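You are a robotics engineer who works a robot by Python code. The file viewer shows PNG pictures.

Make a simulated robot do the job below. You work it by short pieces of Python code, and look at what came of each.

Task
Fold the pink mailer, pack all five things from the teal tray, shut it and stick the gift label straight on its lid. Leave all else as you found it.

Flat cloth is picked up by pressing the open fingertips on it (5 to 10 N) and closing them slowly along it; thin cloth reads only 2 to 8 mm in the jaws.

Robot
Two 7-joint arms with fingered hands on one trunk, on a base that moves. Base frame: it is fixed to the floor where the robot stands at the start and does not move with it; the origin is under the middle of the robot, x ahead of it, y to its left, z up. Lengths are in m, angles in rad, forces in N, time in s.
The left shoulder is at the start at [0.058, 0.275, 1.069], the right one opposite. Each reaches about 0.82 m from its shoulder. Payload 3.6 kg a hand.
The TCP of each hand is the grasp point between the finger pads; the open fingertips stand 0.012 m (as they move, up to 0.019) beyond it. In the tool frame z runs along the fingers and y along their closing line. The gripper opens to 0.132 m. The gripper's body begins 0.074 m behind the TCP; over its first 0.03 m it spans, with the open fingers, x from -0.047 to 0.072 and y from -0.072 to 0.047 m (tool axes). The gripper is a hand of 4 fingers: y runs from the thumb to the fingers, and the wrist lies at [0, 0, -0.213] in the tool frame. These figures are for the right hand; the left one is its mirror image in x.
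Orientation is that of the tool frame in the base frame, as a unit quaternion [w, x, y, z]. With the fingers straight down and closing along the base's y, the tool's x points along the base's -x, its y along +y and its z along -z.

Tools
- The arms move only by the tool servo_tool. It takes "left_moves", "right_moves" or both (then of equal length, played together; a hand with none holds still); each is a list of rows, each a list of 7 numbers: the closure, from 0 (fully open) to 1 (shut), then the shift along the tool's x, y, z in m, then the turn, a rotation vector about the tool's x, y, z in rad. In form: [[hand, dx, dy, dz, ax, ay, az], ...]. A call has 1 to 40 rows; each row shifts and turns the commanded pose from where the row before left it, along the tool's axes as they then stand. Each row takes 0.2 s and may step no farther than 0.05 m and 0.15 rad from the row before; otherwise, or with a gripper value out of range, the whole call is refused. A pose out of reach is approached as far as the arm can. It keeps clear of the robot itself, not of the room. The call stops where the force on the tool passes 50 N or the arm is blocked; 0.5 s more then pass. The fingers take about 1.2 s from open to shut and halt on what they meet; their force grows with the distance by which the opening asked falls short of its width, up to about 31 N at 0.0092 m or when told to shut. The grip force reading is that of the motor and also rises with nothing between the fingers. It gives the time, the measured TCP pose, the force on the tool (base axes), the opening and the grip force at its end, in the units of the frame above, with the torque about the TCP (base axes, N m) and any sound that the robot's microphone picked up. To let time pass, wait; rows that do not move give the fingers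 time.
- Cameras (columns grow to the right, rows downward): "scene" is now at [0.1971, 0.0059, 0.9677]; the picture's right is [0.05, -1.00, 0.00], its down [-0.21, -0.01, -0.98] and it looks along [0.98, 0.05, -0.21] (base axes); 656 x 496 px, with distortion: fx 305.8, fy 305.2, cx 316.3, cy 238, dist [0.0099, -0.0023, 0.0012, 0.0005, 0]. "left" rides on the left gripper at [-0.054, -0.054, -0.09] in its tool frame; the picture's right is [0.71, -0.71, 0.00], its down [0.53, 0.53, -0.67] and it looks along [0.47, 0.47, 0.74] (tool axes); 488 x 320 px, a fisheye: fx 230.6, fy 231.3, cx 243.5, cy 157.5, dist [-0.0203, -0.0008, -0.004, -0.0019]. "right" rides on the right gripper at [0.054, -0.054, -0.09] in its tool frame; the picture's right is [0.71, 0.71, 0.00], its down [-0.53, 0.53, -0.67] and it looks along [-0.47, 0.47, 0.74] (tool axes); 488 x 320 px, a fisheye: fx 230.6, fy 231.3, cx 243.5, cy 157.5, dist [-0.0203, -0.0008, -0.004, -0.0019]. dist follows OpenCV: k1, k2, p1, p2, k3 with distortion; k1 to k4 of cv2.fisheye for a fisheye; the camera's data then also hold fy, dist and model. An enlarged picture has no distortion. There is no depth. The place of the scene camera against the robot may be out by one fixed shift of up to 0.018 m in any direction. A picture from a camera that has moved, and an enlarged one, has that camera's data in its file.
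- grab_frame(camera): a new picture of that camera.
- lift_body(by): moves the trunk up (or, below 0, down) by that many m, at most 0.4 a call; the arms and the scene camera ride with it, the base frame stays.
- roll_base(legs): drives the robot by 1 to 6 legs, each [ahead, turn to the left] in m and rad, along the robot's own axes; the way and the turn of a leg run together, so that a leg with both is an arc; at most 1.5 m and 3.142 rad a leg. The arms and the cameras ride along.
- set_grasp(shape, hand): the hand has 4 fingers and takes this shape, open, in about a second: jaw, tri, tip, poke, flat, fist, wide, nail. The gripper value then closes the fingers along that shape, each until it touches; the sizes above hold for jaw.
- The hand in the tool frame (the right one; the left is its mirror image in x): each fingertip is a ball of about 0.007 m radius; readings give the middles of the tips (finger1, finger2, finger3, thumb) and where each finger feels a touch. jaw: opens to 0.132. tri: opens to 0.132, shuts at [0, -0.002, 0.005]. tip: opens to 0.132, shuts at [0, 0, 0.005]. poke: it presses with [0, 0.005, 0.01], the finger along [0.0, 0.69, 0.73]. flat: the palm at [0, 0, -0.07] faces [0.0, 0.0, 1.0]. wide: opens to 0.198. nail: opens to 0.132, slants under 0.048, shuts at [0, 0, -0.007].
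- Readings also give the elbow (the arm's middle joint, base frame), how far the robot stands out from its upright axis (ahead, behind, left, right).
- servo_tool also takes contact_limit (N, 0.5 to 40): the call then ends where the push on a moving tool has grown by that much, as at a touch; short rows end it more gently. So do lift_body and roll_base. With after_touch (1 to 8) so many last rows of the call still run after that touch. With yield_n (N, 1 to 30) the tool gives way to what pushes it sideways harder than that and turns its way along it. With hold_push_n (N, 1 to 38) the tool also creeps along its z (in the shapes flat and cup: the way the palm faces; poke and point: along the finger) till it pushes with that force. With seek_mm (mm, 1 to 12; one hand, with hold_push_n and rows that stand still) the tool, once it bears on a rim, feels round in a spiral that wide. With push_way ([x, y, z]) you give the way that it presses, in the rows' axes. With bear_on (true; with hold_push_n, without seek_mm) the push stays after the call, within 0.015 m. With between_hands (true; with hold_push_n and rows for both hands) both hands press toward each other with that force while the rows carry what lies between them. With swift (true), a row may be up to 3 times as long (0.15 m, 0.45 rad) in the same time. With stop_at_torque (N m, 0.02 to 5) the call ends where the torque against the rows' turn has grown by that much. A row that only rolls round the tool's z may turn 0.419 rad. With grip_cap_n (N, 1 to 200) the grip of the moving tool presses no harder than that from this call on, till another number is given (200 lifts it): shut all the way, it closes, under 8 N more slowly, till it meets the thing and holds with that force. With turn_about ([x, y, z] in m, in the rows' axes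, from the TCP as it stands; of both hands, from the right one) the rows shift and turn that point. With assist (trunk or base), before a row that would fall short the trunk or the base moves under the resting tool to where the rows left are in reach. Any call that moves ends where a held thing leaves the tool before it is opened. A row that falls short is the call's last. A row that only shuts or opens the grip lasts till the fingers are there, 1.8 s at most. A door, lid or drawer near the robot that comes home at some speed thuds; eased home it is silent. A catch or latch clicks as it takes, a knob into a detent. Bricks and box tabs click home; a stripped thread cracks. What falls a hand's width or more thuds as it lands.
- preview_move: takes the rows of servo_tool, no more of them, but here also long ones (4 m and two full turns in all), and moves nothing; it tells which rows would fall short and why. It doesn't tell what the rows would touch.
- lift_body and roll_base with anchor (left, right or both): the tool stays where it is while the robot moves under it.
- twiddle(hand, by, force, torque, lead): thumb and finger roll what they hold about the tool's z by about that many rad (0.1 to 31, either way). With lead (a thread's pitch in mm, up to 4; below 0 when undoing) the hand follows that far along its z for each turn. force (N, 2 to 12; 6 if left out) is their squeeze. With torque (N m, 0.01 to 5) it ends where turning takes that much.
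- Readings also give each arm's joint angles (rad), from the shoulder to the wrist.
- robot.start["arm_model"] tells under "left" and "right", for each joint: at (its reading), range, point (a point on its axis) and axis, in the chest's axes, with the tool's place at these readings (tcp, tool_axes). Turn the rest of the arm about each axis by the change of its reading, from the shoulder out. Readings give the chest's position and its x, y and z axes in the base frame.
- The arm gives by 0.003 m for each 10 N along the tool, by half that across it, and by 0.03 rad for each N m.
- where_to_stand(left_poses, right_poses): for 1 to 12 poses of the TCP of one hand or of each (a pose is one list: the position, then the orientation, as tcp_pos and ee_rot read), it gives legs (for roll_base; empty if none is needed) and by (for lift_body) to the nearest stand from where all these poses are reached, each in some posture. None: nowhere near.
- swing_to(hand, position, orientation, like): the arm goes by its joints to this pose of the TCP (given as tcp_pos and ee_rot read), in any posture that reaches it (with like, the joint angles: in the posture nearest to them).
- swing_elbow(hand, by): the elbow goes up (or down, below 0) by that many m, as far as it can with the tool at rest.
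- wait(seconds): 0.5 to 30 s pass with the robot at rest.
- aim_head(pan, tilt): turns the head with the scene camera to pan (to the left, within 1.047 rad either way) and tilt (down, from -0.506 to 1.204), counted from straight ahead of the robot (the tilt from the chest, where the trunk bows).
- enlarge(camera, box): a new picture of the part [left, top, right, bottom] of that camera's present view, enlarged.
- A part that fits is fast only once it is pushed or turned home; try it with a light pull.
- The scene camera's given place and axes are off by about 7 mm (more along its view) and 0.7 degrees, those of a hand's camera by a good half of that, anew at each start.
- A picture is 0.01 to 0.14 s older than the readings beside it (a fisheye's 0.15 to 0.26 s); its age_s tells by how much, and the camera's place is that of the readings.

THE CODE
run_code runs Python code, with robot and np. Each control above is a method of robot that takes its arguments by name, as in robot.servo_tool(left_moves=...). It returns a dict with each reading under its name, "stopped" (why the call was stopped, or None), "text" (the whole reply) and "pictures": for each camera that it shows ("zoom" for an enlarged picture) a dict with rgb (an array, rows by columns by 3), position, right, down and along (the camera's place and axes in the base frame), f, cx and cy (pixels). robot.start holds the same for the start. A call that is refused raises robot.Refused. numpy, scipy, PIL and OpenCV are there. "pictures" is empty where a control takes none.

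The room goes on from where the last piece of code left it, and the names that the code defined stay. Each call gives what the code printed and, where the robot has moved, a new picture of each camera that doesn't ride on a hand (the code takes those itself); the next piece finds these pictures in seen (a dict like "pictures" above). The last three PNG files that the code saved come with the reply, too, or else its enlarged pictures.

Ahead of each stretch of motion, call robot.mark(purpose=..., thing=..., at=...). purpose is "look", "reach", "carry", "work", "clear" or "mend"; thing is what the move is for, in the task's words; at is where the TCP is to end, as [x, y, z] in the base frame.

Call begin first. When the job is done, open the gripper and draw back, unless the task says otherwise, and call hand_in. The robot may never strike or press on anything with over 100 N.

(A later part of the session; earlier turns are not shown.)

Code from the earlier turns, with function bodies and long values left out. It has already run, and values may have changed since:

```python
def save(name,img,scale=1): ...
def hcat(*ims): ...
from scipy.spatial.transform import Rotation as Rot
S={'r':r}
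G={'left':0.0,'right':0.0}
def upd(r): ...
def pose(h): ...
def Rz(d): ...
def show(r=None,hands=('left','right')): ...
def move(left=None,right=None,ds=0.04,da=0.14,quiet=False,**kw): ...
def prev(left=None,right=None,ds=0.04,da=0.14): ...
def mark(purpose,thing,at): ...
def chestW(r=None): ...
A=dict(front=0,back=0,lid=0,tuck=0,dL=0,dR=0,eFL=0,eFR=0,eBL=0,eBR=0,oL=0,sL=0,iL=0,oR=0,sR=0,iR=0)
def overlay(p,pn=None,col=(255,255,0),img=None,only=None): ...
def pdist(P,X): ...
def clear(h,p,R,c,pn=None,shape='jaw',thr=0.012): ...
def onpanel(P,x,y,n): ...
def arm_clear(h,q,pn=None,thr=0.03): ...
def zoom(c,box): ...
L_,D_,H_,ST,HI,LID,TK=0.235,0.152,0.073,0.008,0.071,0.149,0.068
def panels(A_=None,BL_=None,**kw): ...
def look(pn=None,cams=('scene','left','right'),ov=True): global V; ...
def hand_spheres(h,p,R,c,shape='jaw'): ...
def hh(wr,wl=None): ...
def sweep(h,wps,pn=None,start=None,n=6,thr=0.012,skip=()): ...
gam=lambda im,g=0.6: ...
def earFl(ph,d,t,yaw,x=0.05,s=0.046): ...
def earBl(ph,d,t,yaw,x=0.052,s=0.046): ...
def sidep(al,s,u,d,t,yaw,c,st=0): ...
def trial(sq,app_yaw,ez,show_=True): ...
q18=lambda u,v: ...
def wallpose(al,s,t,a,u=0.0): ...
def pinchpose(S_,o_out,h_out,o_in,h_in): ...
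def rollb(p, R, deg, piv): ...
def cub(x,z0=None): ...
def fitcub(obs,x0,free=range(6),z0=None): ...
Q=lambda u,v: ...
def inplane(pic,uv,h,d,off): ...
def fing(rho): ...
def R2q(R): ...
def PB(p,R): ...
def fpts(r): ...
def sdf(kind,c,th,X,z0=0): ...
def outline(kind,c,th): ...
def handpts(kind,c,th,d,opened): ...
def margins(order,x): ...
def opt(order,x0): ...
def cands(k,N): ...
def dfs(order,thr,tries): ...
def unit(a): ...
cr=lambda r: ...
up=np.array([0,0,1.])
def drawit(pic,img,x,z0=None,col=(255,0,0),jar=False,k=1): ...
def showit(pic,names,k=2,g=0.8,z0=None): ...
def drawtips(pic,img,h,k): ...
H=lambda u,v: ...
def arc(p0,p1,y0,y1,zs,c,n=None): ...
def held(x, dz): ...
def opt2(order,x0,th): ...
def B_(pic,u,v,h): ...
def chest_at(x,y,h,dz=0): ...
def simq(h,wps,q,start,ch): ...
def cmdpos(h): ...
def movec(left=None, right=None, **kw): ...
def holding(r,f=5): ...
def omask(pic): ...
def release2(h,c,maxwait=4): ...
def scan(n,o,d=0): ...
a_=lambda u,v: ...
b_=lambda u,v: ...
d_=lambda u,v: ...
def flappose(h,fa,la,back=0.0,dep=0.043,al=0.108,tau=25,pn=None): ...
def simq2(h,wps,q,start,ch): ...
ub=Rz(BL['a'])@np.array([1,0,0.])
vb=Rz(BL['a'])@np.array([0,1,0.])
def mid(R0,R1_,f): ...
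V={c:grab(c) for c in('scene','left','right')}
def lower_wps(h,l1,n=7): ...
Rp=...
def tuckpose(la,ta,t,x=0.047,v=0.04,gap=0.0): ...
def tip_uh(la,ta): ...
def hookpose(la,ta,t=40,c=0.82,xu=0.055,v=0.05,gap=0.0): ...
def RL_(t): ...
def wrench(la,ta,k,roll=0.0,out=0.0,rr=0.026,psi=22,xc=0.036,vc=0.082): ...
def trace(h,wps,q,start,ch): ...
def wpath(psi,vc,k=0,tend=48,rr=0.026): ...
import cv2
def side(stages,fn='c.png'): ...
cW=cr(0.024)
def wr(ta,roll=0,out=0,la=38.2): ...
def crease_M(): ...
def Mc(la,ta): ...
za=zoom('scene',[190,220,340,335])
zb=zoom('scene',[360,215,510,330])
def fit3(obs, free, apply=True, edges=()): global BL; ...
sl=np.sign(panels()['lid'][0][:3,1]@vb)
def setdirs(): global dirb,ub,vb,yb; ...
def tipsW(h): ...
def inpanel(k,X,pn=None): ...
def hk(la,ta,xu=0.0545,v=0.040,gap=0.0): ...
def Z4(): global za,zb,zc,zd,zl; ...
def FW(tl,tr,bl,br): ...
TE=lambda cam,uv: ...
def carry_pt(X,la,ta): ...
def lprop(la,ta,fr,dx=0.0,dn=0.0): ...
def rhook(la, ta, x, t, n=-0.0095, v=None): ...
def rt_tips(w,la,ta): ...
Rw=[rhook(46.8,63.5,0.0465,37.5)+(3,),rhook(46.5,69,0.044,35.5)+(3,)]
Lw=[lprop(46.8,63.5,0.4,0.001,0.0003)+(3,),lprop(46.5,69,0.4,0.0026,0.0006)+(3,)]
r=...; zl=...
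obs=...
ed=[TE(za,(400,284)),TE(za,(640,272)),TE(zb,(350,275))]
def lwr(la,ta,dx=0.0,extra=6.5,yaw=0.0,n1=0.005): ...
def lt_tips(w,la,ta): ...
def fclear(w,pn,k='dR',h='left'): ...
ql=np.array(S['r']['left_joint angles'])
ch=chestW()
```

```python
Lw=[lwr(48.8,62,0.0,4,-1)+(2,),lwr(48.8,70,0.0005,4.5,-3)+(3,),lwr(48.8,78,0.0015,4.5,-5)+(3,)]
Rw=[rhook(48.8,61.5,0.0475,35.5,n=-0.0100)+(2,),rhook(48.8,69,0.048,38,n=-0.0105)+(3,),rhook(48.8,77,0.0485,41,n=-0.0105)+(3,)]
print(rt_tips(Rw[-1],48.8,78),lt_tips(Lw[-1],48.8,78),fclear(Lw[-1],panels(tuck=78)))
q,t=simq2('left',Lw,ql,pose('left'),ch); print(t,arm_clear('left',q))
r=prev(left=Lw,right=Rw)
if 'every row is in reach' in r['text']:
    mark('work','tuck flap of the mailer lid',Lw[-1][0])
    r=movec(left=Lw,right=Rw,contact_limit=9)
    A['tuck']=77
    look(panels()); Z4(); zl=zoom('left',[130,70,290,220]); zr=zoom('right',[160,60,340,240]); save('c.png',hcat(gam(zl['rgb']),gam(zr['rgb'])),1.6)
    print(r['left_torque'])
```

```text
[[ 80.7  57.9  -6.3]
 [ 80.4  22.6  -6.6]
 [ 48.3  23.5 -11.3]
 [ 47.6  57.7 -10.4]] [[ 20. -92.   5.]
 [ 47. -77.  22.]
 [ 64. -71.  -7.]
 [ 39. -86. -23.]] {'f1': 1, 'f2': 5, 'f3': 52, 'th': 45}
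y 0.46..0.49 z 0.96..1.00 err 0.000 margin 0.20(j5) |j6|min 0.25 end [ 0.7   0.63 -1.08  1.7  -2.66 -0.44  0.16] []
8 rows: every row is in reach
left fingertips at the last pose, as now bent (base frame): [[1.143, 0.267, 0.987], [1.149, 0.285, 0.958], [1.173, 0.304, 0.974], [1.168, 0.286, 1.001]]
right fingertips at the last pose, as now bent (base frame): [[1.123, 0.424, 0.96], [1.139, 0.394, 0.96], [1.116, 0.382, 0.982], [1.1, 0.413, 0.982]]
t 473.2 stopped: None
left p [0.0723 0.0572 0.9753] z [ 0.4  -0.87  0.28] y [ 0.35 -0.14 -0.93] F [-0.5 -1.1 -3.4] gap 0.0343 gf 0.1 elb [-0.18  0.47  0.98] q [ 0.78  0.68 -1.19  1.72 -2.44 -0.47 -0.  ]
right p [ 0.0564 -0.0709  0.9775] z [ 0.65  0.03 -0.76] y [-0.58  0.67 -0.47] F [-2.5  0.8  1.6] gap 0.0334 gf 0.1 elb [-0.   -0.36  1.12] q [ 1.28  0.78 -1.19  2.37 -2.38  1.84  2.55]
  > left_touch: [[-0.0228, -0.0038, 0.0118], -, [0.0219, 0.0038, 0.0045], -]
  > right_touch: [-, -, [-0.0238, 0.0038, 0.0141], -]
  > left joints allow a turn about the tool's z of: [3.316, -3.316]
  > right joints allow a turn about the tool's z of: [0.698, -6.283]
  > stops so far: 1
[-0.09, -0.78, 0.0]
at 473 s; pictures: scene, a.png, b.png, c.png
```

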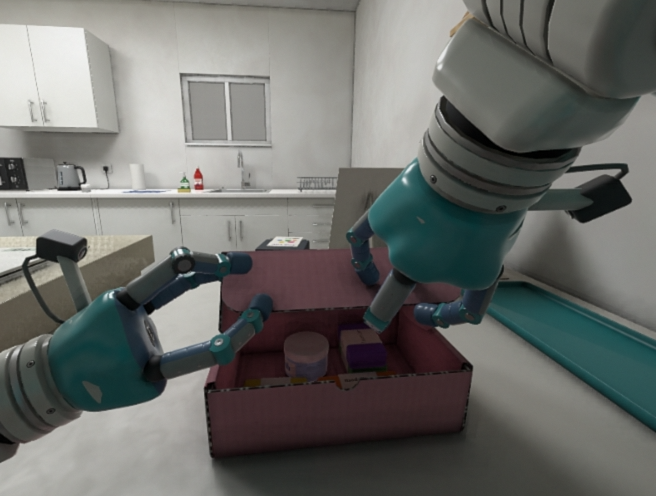

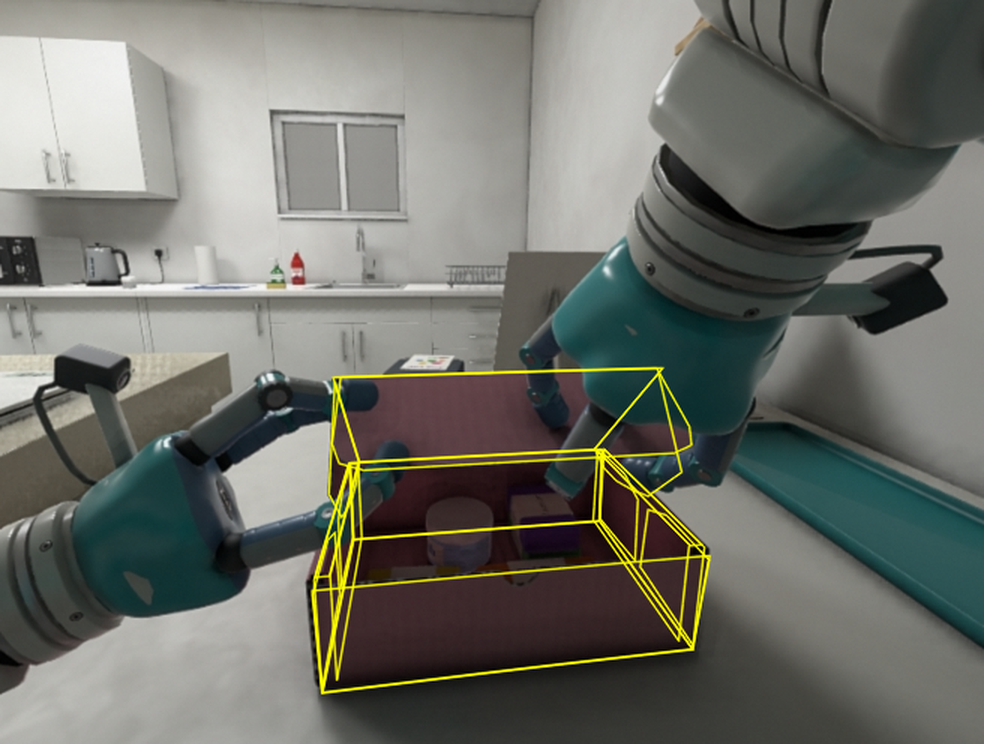

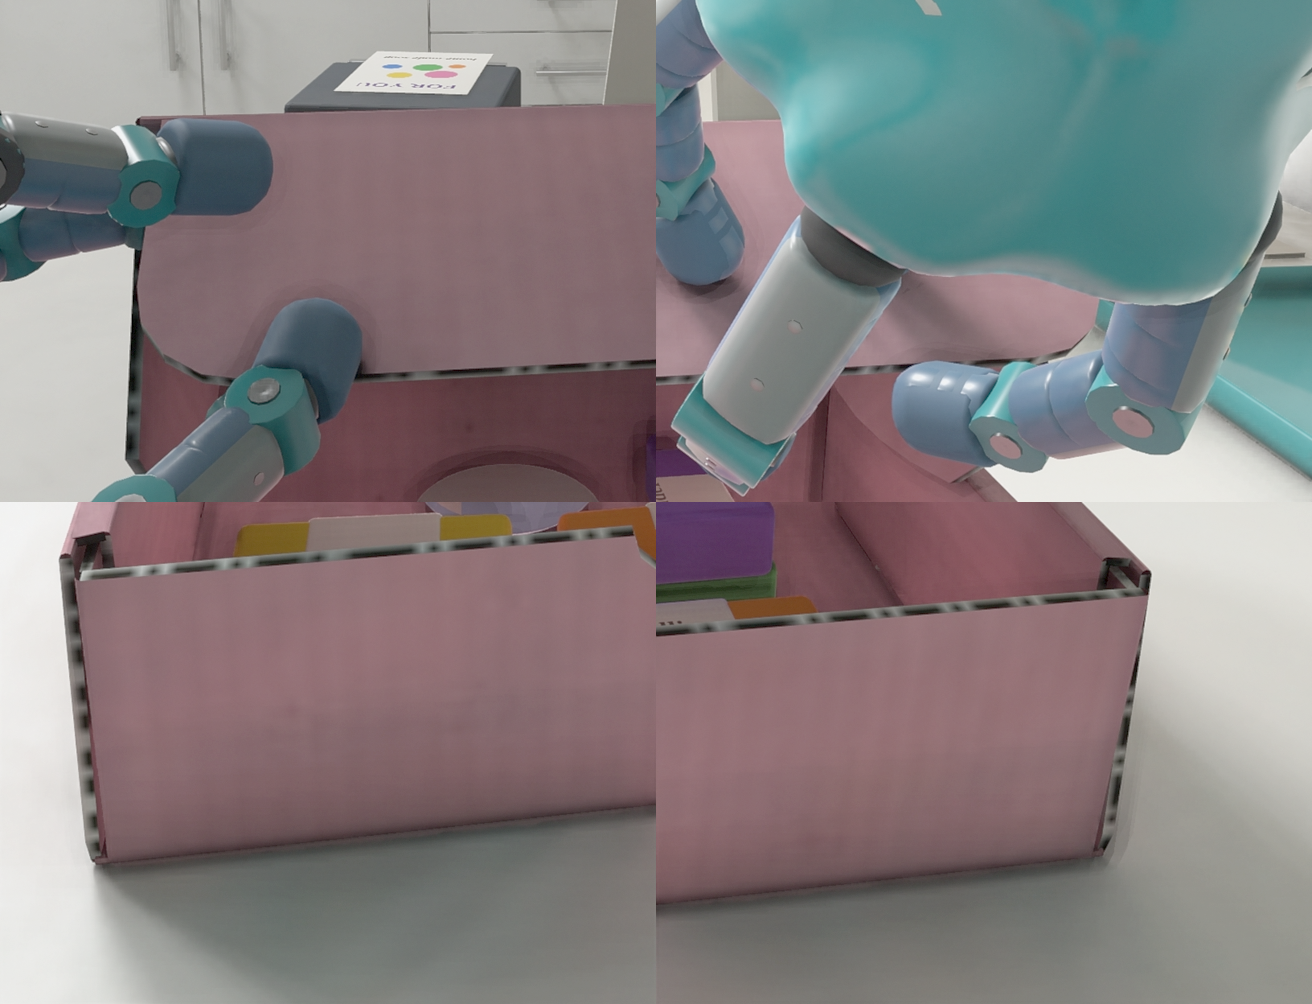

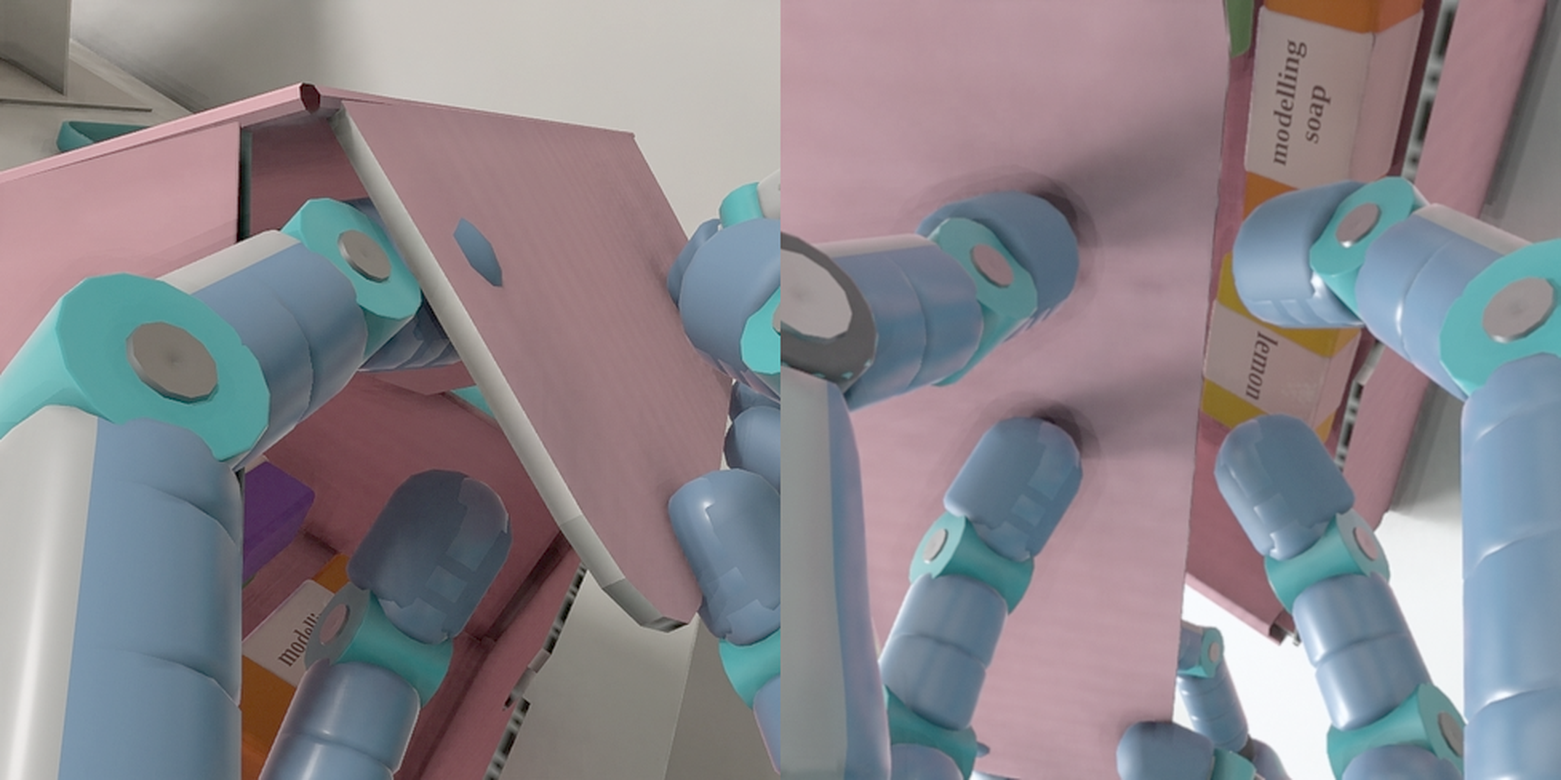

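```python
obs=FW((80,581),(1147,595),(104,859),(1100,852))+[(za,'lid',(LID,-sl*0.1095,-0.002),(139,121)),(zl,'lid',(LID,-sl*0.1095,-0.002),(311/1.6,96/1.6)),(zl,'lid',(LID,sl*0.1095,-0.003),(633/1.6,133/1.6)),(zl,'tuck',(0.05,-sl*0.105,-0.003),(580/1.6,517/1.6))]
ed=[TE(za,(400,372)),TE(za,(640,362)),TE(zb,(200,367))]
fit3(obs,['cx','cy','a','lid','tuck'],True,ed); setdirs()
for h in('left','right'): print(h,(inpanel('tuck',tipsW(h))*1000).round(1))
print(fclear((*pose('left'),cW),panels()))
def ridge(la,xl=0.022,v=-0.02,r=0.055,pitch=38,fwd=22,gap=0.0,f=0,bmid=35):
    P=panels(lid=la)['lid']; s=np.sign(P[0][:3,1]@vb); nin=P[0][:3,2]
    p_,w_=np.radians([pitch,fwd]); z=np.cos(p_)*(np.cos(w_)*vb-np.sin(w_)*ub)-np.sin(p_)*up
    b=np.radians(bmid); d=np.sin(b)*ub-np.cos(b)*up; d=d-z*(d@z); d/=np.linalg.norm(d)
    R=np.c_[-d,np.cross(z,-d),z]@Rz(90*f)   # f=0: finger1 (left hand: -x) points along d
    return onpanel(P,xl,v*s,-0.003-0.007-gap)-d*r-z*0.005,R,cr(r)
pl,Rl=pose('left'); ql=np.array(S['r']['left_joint angles']); ch=chestW()
for f in range(4):
    w=ridge(A['lid'],f=f); print(f,'rot %.0f'%np.degrees(Rot.from_matrix(Rl.T@w[1]).magnitude()),w[0].round(3),'wrist',(w[0]-0.213*w[1][:,2]).round(2),'cam',(w[1]@np.array([-1,-1,0])/2**.5).round(2),clear('left',*w),simq2('left',[(pl-Rl[:,2]*0.05,Rl,cW),w],ql,(pl,Rl),ch)[1])
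```

```text
{'cx': 143.3, 'cy': -25.9, 'a': 182.8, 'lid': 50.8, 'tuck': 71.8} res mm [0.5 1.2 2.7 3.2 1.  5.8 5.4 2.4 0.2 0.5 0.2]
left [[ 20.8 -91.    5.2]
 [ 46.  -77.4  23.5]
 [ 63.  -71.8  -4.2]
 [ 39.9 -85.7 -22.1]]
right [[78.1 58.4 -3.2]
 [78.4 23.1 -3.4]
 [44.4 22.3 -9.7]
 [45.4 57.7 -9.5]]
{'f1': 3, 'f2': 6, 'f3': 55, 'th': 46}
0 rot 144 [ 0.252 -0.011  0.957] wrist [0.18 0.14 1.09] cam [-0.09  0.63 -0.77] ['lid-/f1tip 0'] y 0.22..0.50 z 0.88..1.04 err 0.000 margin 0.23(j2) |j6|min 0.10 end [ 1.17 -0.17  0.05  0.78 -2.42  1.23  1.3 ]
1 rot 72 [ 0.252 -0.011  0.957] wrist [0.18 0.14 1.09] cam [0.94 0.31 0.15] ['lid-/f2tip 0'] y 0.23..0.50 z 0.99..1.24 err 0.000 margin 0.00(j3) |j6|min 0.01 end [ 1.9   0.07 -2.57  0.78 -2.2  -0.64  2.1 ]
2 rot 67 [ 0.252 -0.011  0.957] wrist [0.18 0.14 1.09] cam [ 0.09 -0.63  0.77] ['lid-/f3tip 0'] y 0.26..0.50 z 0.99..1.20 err 0.000 margin 0.11(j5) |j6|min 0.34 end [ 1.8   0.18 -2.21  0.79 -2.76 -0.54  0.75]
3 rot 137 [ 0.252 -0.011  0.957] wrist [0.18 0.14 1.09] cam [-0.94 -0.31 -0.15] ['lid-/thtip 0', 'tuck+/cam 10'] y 0.26..0.50 z 0.99..1.20 err 0.000 margin 0.00(j5) |j6|min 0.53 end [ 1.78  0.2  -2.15  0.79 -2.86 -0.53 -0.76]
at 473 s; pictures: none, as the robot has not moved
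```

```python
def lout(la,ta,x,n,dv,roll):
    p0,R0=pose('left'); t0=tipsW('left')[0]; Y=inpanel('tuck',t0)[0]; P=panels(lid=la,tuck=ta)['tuck']; s=np.sign(P[0][:3,1]@vb)
    t1=onpanel(P,x,(Y[1]-dv)*s,n)
    Q_=Rot.from_rotvec(vb*np.radians(la+ta-A['lid']-A['tuck']-roll)).as_matrix()
    return t1+Q_@(p0-t0),Q_@R0,cW
Lw=[lout(50.8,68,0.022,0.0065,0,3)+(2,),lout(51,65,0.026,0.008,0.001,6)+(2,),lout(51,65,0.033,0.0115,0.009,10)+(2,),lout(51,65,0.038,0.014,0.045,10)+(3,)]
Rw=[rhook(50.8,71,0.044,39.5,n=-0.0095)+(2,),rhook(51,69.5,0.043,37.5,n=-0.0095)+(2,)]
for w in Lw: print(lt_tips(w,51,65)[:3].tolist(),fclear(w,panels(lid=51,tuck=65)),fclear(w,panels(lid=51,tuck=65),'tuck'))
print(rt_tips(Rw[-1],51,66))
r=prev(left=Lw,right=Rw)
if 'every row is in reach' in r['text']:
    mark('clear','tuck flap of the mailer lid',Lw[-1][0])
    r=movec(left=Lw,right=Rw,contact_limit=12)
    A['tuck']=65;A['lid']=51
    look(panels()); Z4(); zl=zoom('left',[130,20,330,200]); zr=zoom('right',[160,60,340,240]); save('c.png',hcat(gam(zl['rgb']),gam(zr['rgb'])),1.6)
    print(r['left_torque'])
```

```text
[[21.0, -91.0, 7.0], [46.0, -77.0, 26.0], [63.0, -72.0, -2.0]] {'f1': 4, 'f2': 12, 'f3': 58, 'th': 46} {'f1': 0, 'f2': 18, 'f3': -7, 'th': 11}
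[[26.0, -92.0, 8.0], [53.0, -78.0, 24.0], [67.0, -73.0, -6.0]] {'f1': 7, 'f2': 20, 'f3': 61, 'th': 48} {'f1': 1, 'f2': 16, 'f3': -3, 'th': 12}
[[33.0, -100.0, 12.0], [61.0, -86.0, 25.0], [73.0, -81.0, -5.0]] {'f1': 11, 'f2': 25, 'f3': 60, 'th': 46} {'f1': 4, 'f2': 18, 'f3': -2, 'th': 10}
[[38.0, -136.0, 14.0], [66.0, -122.0, 28.0], [78.0, -117.0, -3.0]] {'f1': 26, 'f2': 25, 'f3': 55, 'th': 49} {'f1': 27, 'f2': 28, 'f3': 14, 'th': 22}
[[77.5 57.8  1.3]
 [77.3 22.5  0.9]
 [43.5 22.3 -6.9]
 [45.1 57.6 -6.5]]
9 rows: every row is in reach
left fingertips at the last pose, as now bent (base frame): [[1.176, 0.233, 0.972], [1.188, 0.254, 0.948], [1.206, 0.269, 0.971], [1.195, 0.249, 0.994]]
right fingertips at the last pose, as now bent (base frame): [[1.129, 0.425, 0.965], [1.144, 0.394, 0.966], [1.119, 0.381, 0.986], [1.104, 0.413, 0.986]]
t 476.3 stopped: None
left p [0.0538 0.103  0.9659] z [ 0.46 -0.87  0.19] y [ 0.09 -0.16 -0.98] F [ 0.6 -0.9  0.5] gap 0.0356 gf 0.0 elb [-0.21  0.52  1.  ] q [ 0.74  0.85 -1.2   1.87 -2.3  -0.4   0.13]
right p [ 0.0554 -0.0711  0.9821] z [ 0.61  0.04 -0.79] y [-0.6   0.68 -0.42] F [-2.8  0.   1.7] gap 0.0335 gf 0.1 elb [-0.   -0.36  1.13] q [ 1.28  0.78 -1.15  2.35 -2.31  1.82  2.54]
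  > right_touch: [-, [-0.0031, 0.0196, 0.0069], [-0.0245, 0.0038, 0.0126], -]
  > left joints allow a turn about the tool's z of: [3.491, -3.142]
  > right joints allow a turn about the tool's z of: [0.524, -6.283]
  > stops so far: 1
[0.03, -0.03, -0.05]
at 476 s; pictures: scene, a.png, b.png, c.png
```

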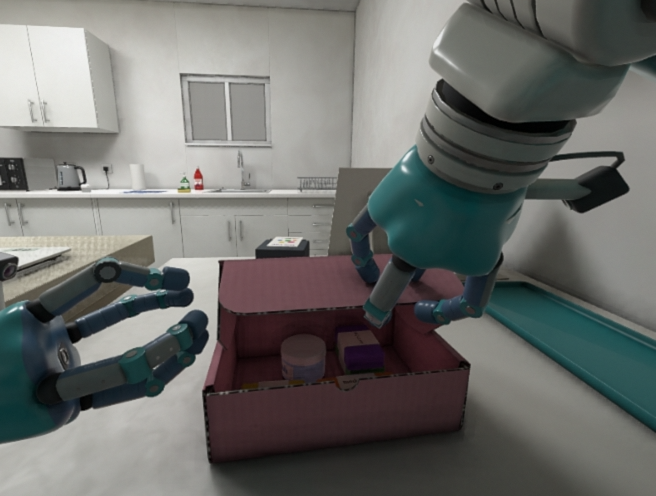

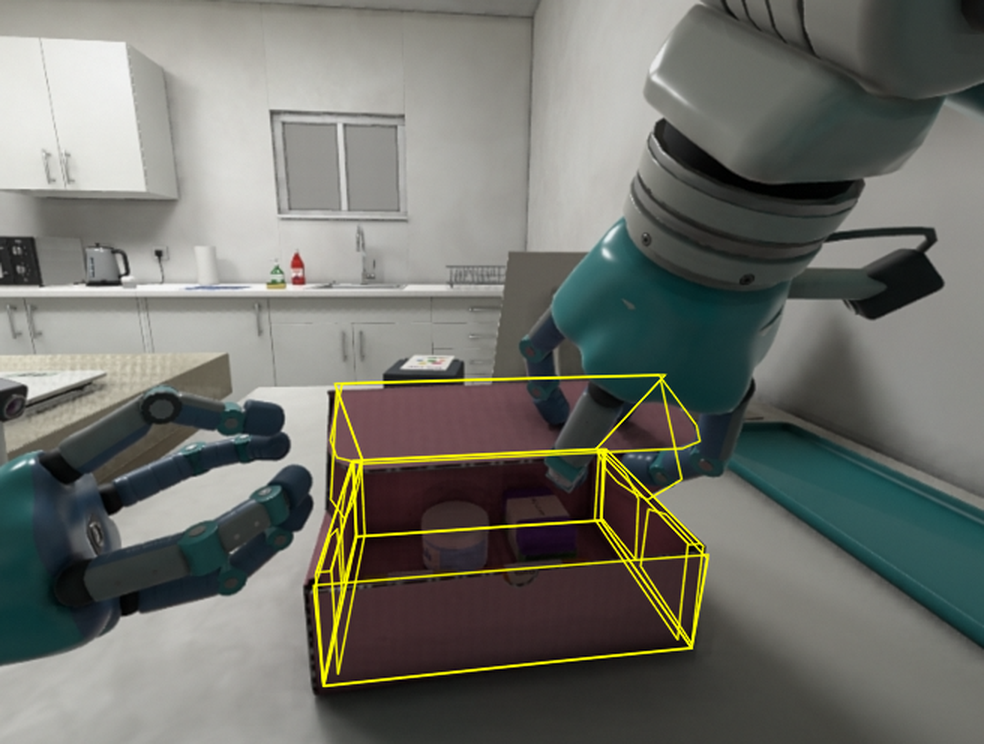

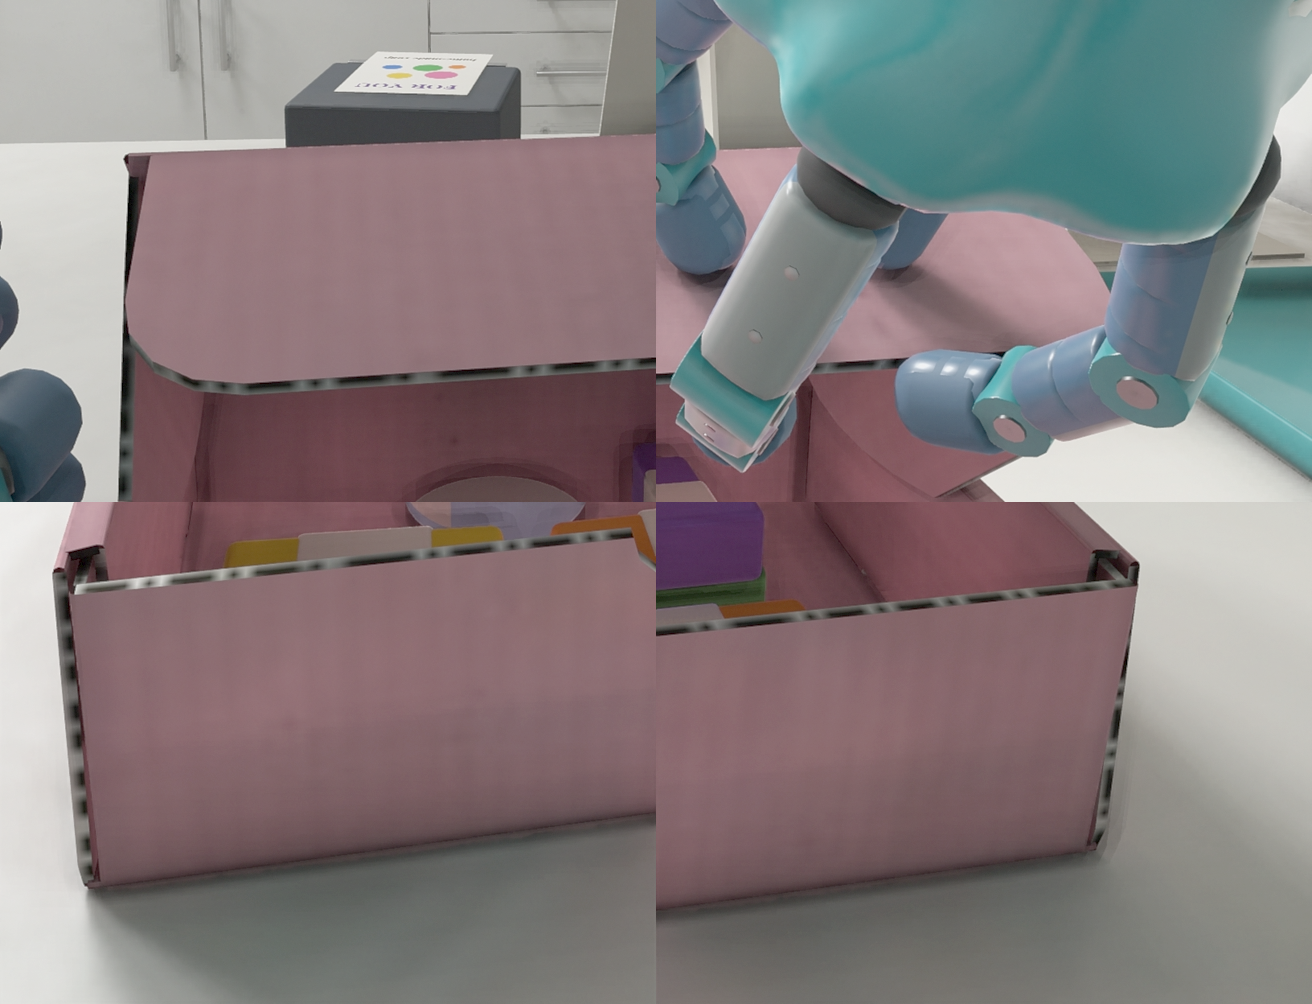

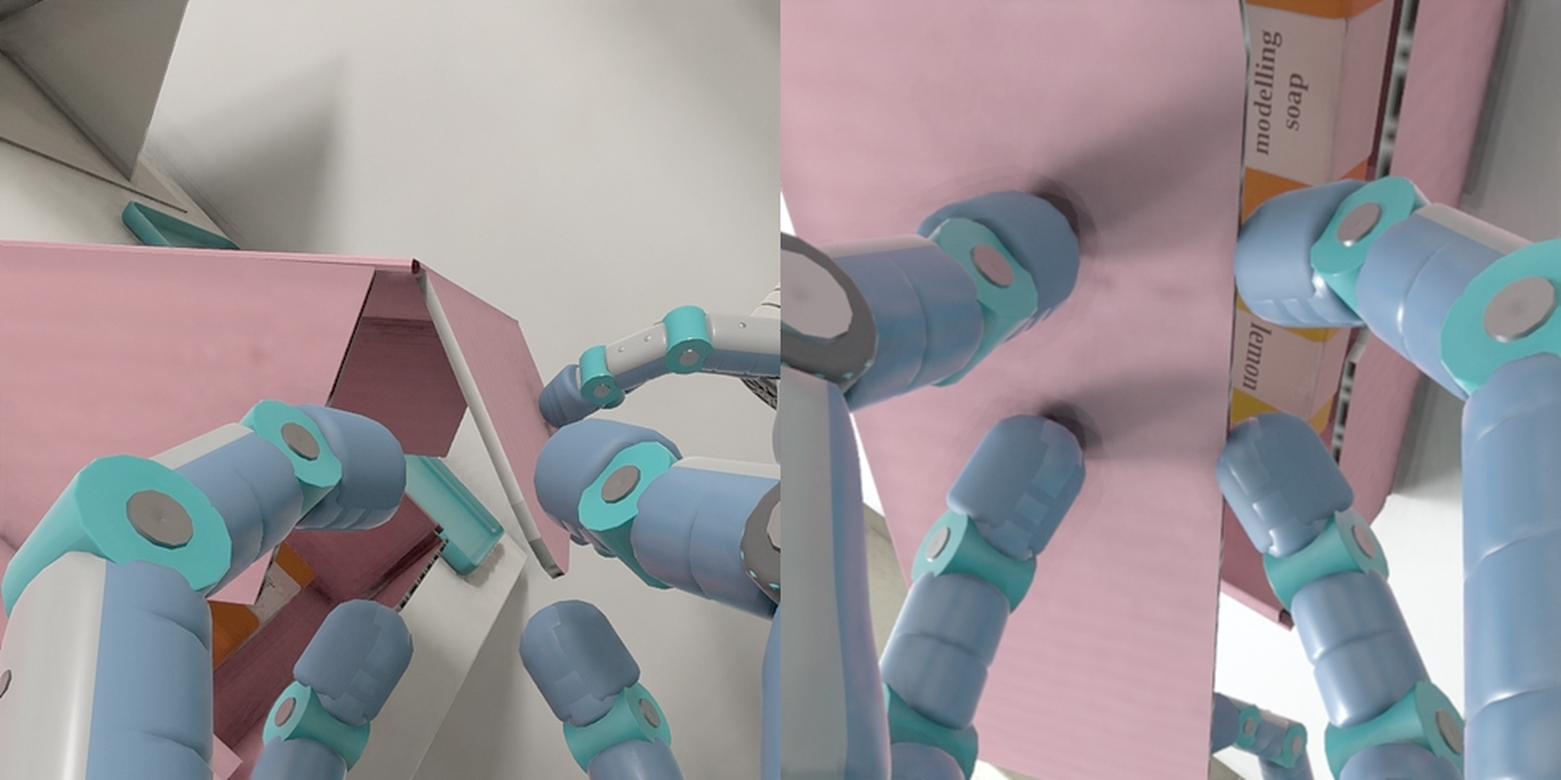

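```python
obs=FW((74,595),(1135,585),(98,884),(1092,848))+[(za,'lid',(LID,-sl*0.1095,-0.002),(128,158)),(zl,'lid',(LID,-sl*0.1095,-0.002),(415/1.6,265/1.6)),(zl,'lid',(LID,sl*0.1095,-0.003),(519/1.6,321/1.6)),(za,'tuck',(TK,-sl*0.087,-0.003),(243,383)),(zl,'tuck',(0.05,-sl*0.105,-0.003),(523/1.6,502/1.6))]
ed=[TE(za,(400,373)),TE(za,(640,358)),TE(zb,(200,361))]
fit3(obs,['cx','cy','a','lid','tuck'],True,ed); setdirs()
print((inpanel('tuck',tipsW('right'))*1000).round(1))
pl,Rl=pose('left'); ql=np.array(S['r']['left_joint angles']); ch=chestW()
w=ridge(A['lid'],f=2,gap=0.006,bmid=30); w0=ridge(A['lid'],f=2,gap=0.03,bmid=30,v=-0.06)
Lw=[(pl+np.array([0.045,0.035,0.035]),mid(Rl,w[1],0.3),cr(0.036)),(np.array([0.19,0.105,1.01]),mid(Rl,w[1],0.72),cr(0.05)),w0,w]
sweep('left',Lw,n=10,thr=0.02)
q,t=simq2('left',Lw,ql,(pl,Rl),ch); print(t,arm_clear('left',q),hh((*pose('right'),0.74),w)); print(w[0])
prev(left=Lw)
```

```text
{'cx': 143.0, 'cy': -23.3, 'a': 184.7, 'lid': 53.4, 'tuck': 60.3} res mm [0.2 1.4 1.9 1.5 0.8 3.7 4.3 3.9 2.5 0.  0.  0.1]
[[ 73.4  57.5  -0.2]
 [ 72.   22.3  -0.4]
 [ 39.6  22.7 -11.8]
 [ 41.4  58.4  -9.7]]
  leg 0 [0.099 0.138 1.001] [(13, 'tuck+/f3tip'), (19, 'dR-/f2tip')]
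  leg 1 [0.19  0.105 1.01 ] [(12, 'lid-/f3tip'), (12, 'dR-/f3tip')]
  leg 2 [0.264 0.034 0.981] [(15, 'lid-/f3tip'), (16, 'dR-/f3tip')]
  leg 3 [ 0.252 -0.008  0.963] [(7, 'lid-/f3tip'), (19, 'back+/f3tip')]
y 0.27..0.53 z 1.04..1.23 err 0.000 margin 0.00(j5) |j6|min 0.39 end [ 1.81  0.22 -2.15  0.85 -2.85 -0.48  0.75] [] Rf3/Lth 116
[ 0.2516 -0.0075  0.9628]
12 rows: every row is in reach
left fingertips at the last pose, as now bent (base frame): [[0.95, 0.275, 0.979], [0.96, 0.255, 0.953], [0.985, 0.276, 0.946], [0.975, 0.295, 0.971]]
at 476 s; pictures: scene
```

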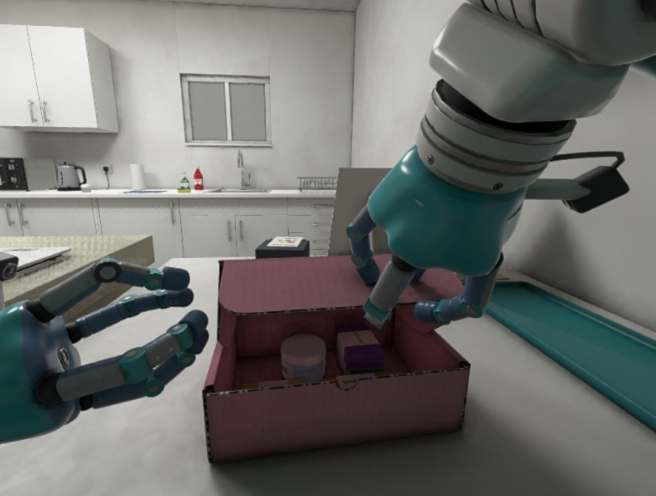

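```python
w=ridge(A['lid'],xl=0.019,f=2,gap=0.005,bmid=30); w0=ridge(A['lid'],xl=0.019,f=2,gap=0.034,bmid=30,v=-0.06)
Lw=[(pl+np.array([0.04,0.042,0.04]),mid(Rl,w[1],0.3),cr(0.036)),(np.array([0.19,0.115,1.022]),mid(Rl,w[1],0.72),cr(0.05)),w0,w+(3,)]
sweep('left',Lw,n=10,thr=0.02)
r=prev(left=Lw)
if 'every row is in reach' in r['text']:
    mark('reach','mailer lid at its hinge',w[0])
    r=movec(left=Lw); show(r,('right',))
    look(panels()); print((inpanel('lid',tipsW('left'))*1000).round(1))
```

```text
leg 0 [0.094 0.145 1.006] [(14, 'tuck+/f3tip')]
  leg 1 [0.19  0.115 1.022] []
  leg 2 [0.269 0.034 0.982] []
  leg 3 [ 0.253 -0.007  0.96 ] [(6, 'lid-/f3tip'), (16, 'back+/f3tip')]
13 rows: every row is in reach
left fingertips at the last pose, as now bent (base frame): [[0.949, 0.274, 0.976], [0.959, 0.254, 0.95], [0.984, 0.276, 0.943], [0.974, 0.295, 0.969]]
t 479.5 stopped: None
left p [ 0.253  -0.0099  0.9608] z [ 0.35 -0.71 -0.61] y [ 0.63  0.66 -0.4 ] F [0.3 1.  0.5] gap 0.0921 gf 0.0 elb [-0.06  0.26  1.22] q [ 1.85  0.18 -2.29  0.85 -2.59 -0.5   0.61]
  > right_touch: [-, [-0.0033, 0.0212, 0.008], [-0.023, 0.0043, 0.0128], -]
  > left joints allow a turn about the tool's z of: [3.665, -2.443]
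  > stops so far: 1
t 479.5 stopped: None
right p [ 0.0552 -0.0716  0.982 ] z [ 0.61  0.04 -0.79] y [-0.6   0.68 -0.43] F [-1.7  0.6  3. ] gap 0.0325 gf 0.1 elb [-0.   -0.36  1.13] q [ 1.27  0.78 -1.15  2.35 -2.31  1.82  2.54]
  > right_touch: [-, [-0.0033, 0.0212, 0.008], [-0.023, 0.0043, 0.0128], -]
  > left joints allow a turn about the tool's z of: [3.665, -2.443]
  > stops so far: 1
[[  12.6   15.2 -118.9]
 [ -25.7  -33.7  -74.7]
 [  19.2  -17.3  -16.3]
 [  59.4   32.2  -60.5]]
at 480 s; pictures: scene, a.png, b.png
```

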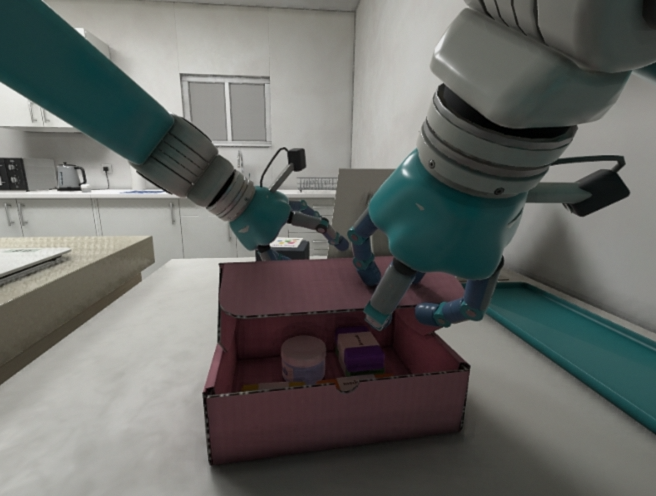

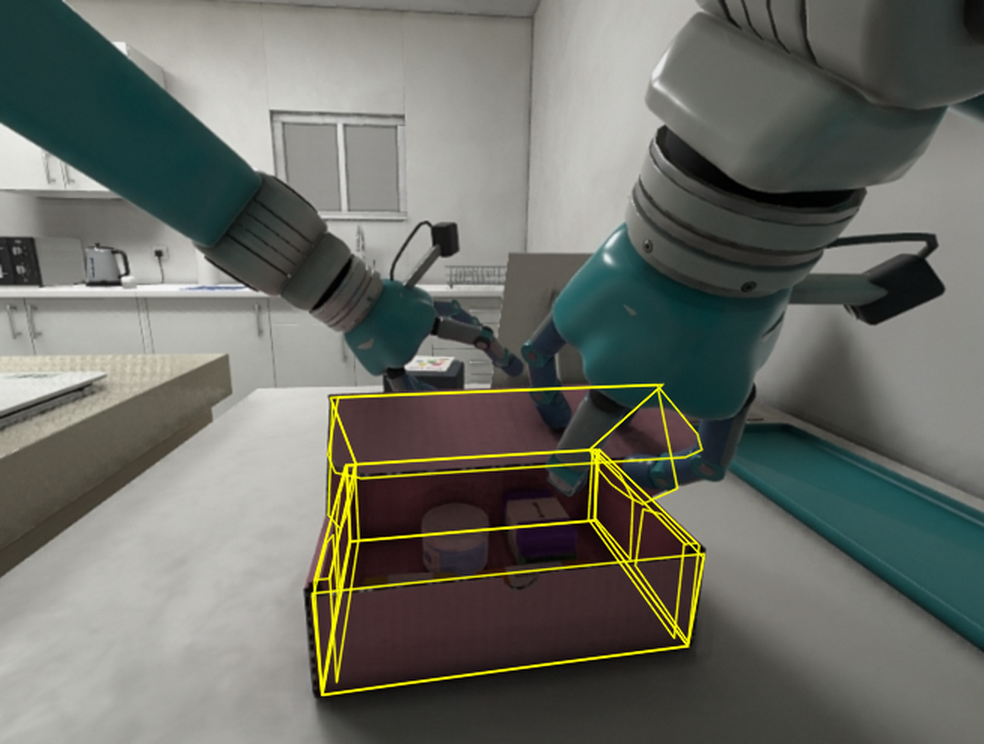

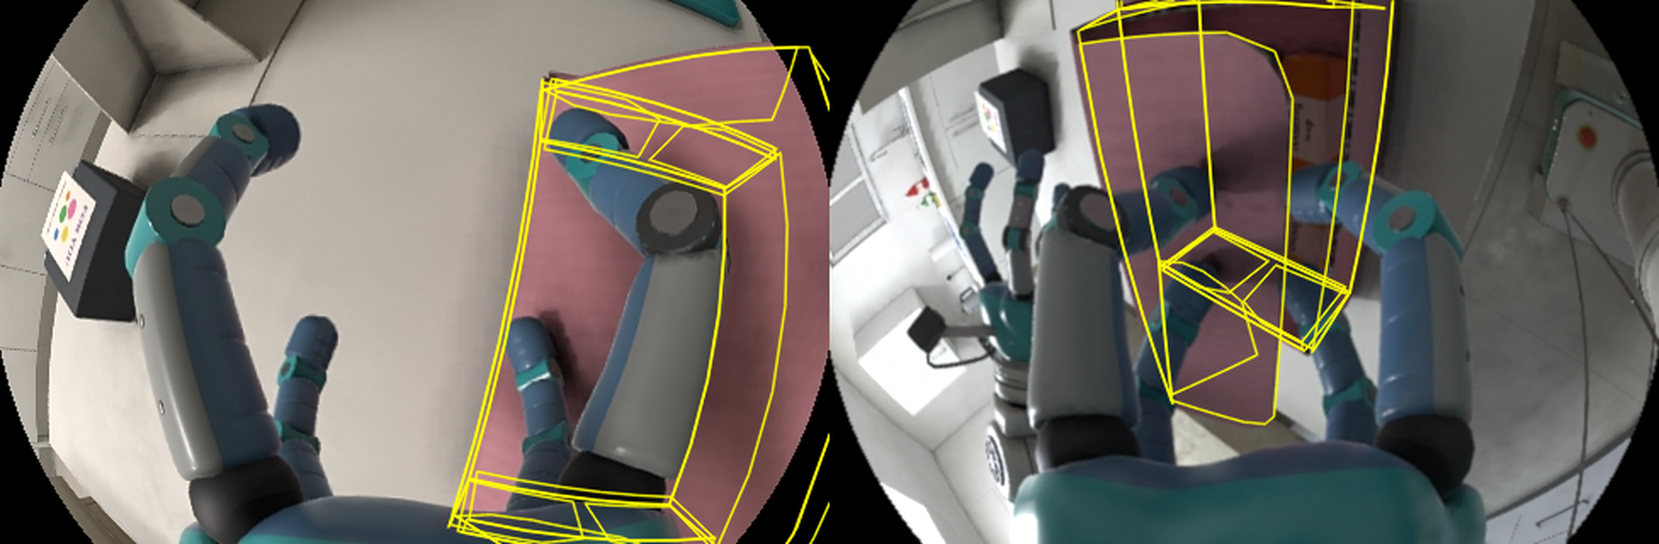

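```python
d=np.sin(np.radians(33))*ub-np.cos(np.radians(33))*up
pl,Rl=pose('left'); dw=Rl.T@d; cL=G['left']
mark('work','mailer lid at its hinge',pl+d*0.008)
r=upd(robot.servo_tool(left_moves=[[cL,*map(float,dw*0.004),0,0,0]]+[[cL,0,0,0,0,0,0]]*3,hold_push_n=6,push_way=[float(x) for x in dw],bear_on=True))
show(r); print((inpanel('lid',tipsW('left'))*1000).round(1)[2])
look(panels())
```

```text
t 480.8 stopped: None
left p [ 0.2473 -0.0077  0.954 ] z [ 0.35 -0.7  -0.62] y [ 0.63  0.66 -0.4 ] F [2.1 0.6 3.5] gap 0.0947 gf 0.1 elb [-0.06  0.26  1.22] q [ 1.85  0.19 -2.28  0.89 -2.58 -0.48  0.59]
right p [ 0.0551 -0.0716  0.982 ] z [ 0.61  0.04 -0.79] y [-0.6   0.68 -0.43] F [-2.3 -0.4  2.4] gap 0.0333 gf 0.1 elb [-0.   -0.36  1.13] q [ 1.27  0.78 -1.15  2.35 -2.31  1.82  2.54]
  > left_touch: [-, -, [0.0662, -0.0011, -0.0089], -]
  > right_touch: [-, [-0.0039, 0.0208, 0.0067], [-0.0211, 0.0039, 0.0116], -]
  > left joints allow a turn about the tool's z of: [3.665, -2.618]
  > stops so far: 1
[ 18.5 -18.8  -9.2]
at 481 s; pictures: scene, a.png, b.png
```

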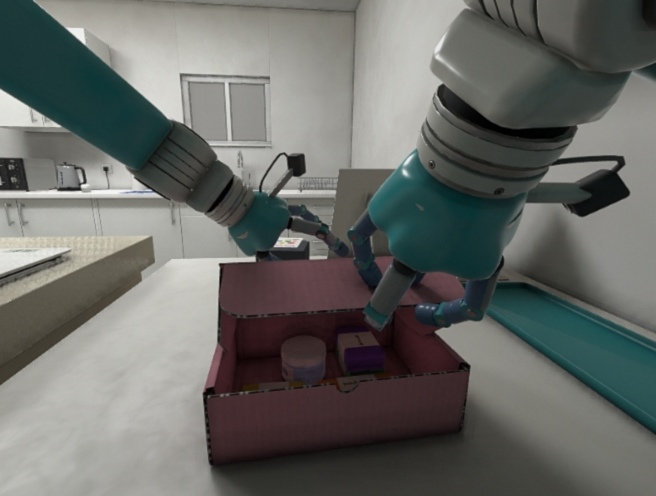

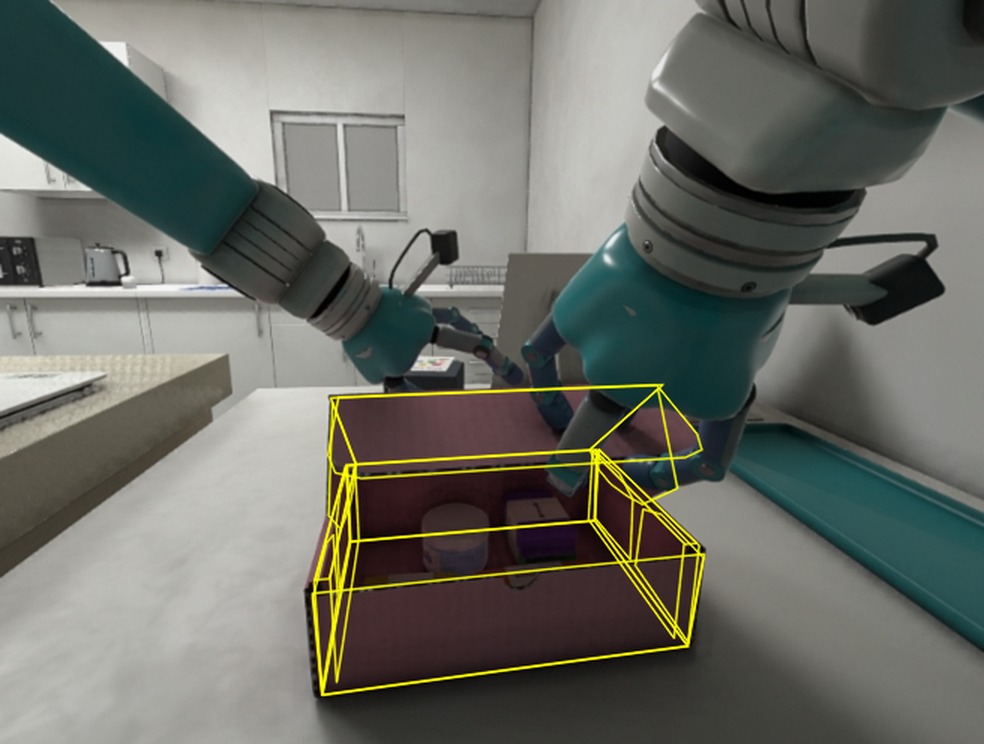

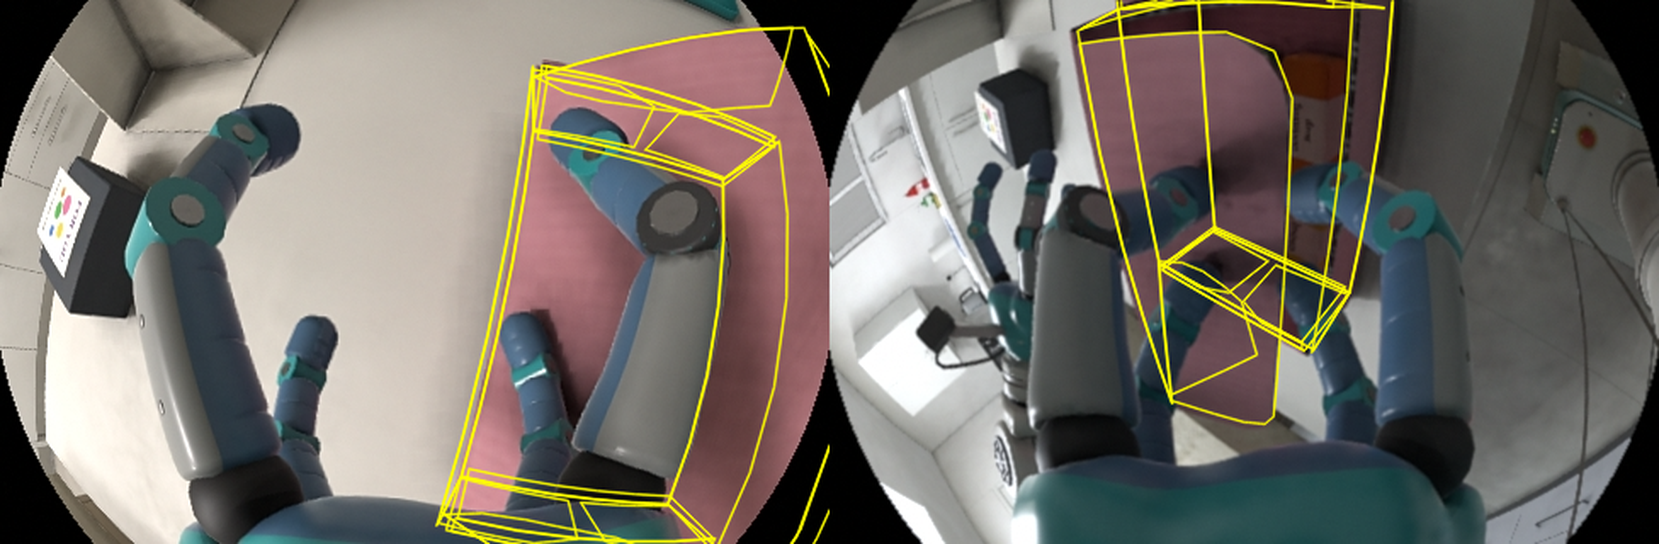

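```python
Y=inpanel('tuck',tipsW('right'))[2]; print(Y)
HP=[(53,69,42,0.0),(52.5,79,46,-0.001),(52.5,89,46,-0.002)]
Rw=[rhook(la,ta,Y[0]+dx,t,n=Y[2])+(3,) for la,ta,t,dx in HP]
for w,(la,ta,t,dx) in zip(Rw,HP): print(rt_tips(w,la,ta)[1:3].tolist(),clear('right',*w[:3],panels(lid=la,tuck=ta)))
q,t=simq2('right',Rw,np.array(S['r']['right_joint angles']),pose('right'),chestW()); print(t)
r=prev(right=Rw)
if 'every row is in reach' in r['text']:
    mark('work','tuck flap of the mailer lid',Rw[-1][0])
    r=move(right=Rw,contact_limit=10); show(r,('left',))
    A['lid'],A['tuck']=53.5,86
    look(panels()); Z4(); zr=zoom('right',[160,60,340,240]); save('c.png',hcat(cv2.resize(overlay(V['left'],panels()),(744,488)),gam(zr['rgb'])),1.3)
```

```text
[ 0.0416  0.0256 -0.0107]
[[74.4, 24.4, -2.0], [41.6, 25.6, -10.7]] ['tuck-/f1tip -3']
[[74.0, 24.4, -5.2], [40.6, 25.6, -10.7]] ['tuck-/f1tip -1']
[[73.5, 24.4, -11.1], [39.6, 25.6, -10.7]] ['tuck-/thtip 1']
y -0.36..-0.36 z 1.11..1.13 err 0.000 margin 0.12(j4) |j6|min 1.79 end [ 1.23  0.78 -1.28  2.37 -2.57  1.79  2.55]
9 rows: every row is in reach
right fingertips at the last pose, as now bent (base frame): [[1.116, 0.419, 0.946], [1.132, 0.389, 0.946], [1.112, 0.379, 0.97], [1.095, 0.408, 0.97]]
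t 483.3 stopped: None
right p [ 0.0652 -0.0708  0.9618] z [ 0.72  0.06 -0.69] y [-0.55  0.66 -0.51] F [-5.3 -0.6  3.4] gap 0.0343 gf 0.0 elb [-0.01 -0.36  1.11] q [ 1.23  0.78 -1.28  2.38 -2.58  1.8   2.55]
  > left_touch: [-, -, [0.0678, -0.0007, -0.0106], -]
  > right_touch: [-, [-0.0042, 0.0218, 0.0123], [-0.023, 0.0027, 0.0113], [0.0028, -0.0247, 0.0125]]
  > right joints allow a turn about the tool's z of: [0.873, -6.283]
  > stops so far: 1
t 483.3 stopped: None
left p [ 0.2483 -0.0086  0.9546] z [ 0.36 -0.71 -0.61] y [ 0.63  0.66 -0.4 ] F [4.3 0.4 5.3] gap 0.0956 gf 0.0 elb [-0.06  0.26  1.22] q [ 1.84  0.19 -2.28  0.88 -2.58 -0.48  0.59]
  > left_touch: [-, -, [0.0678, -0.0007, -0.0106], -]
  > right_touch: [-, [-0.0042, 0.0218, 0.0123], [-0.023, 0.0027, 0.0113], [0.0028, -0.0247, 0.0125]]
  > right joints allow a turn about the tool's z of: [0.873, -6.283]
  > stops so far: 1
at 483 s; pictures: scene, a.png, b.png, c.png
```

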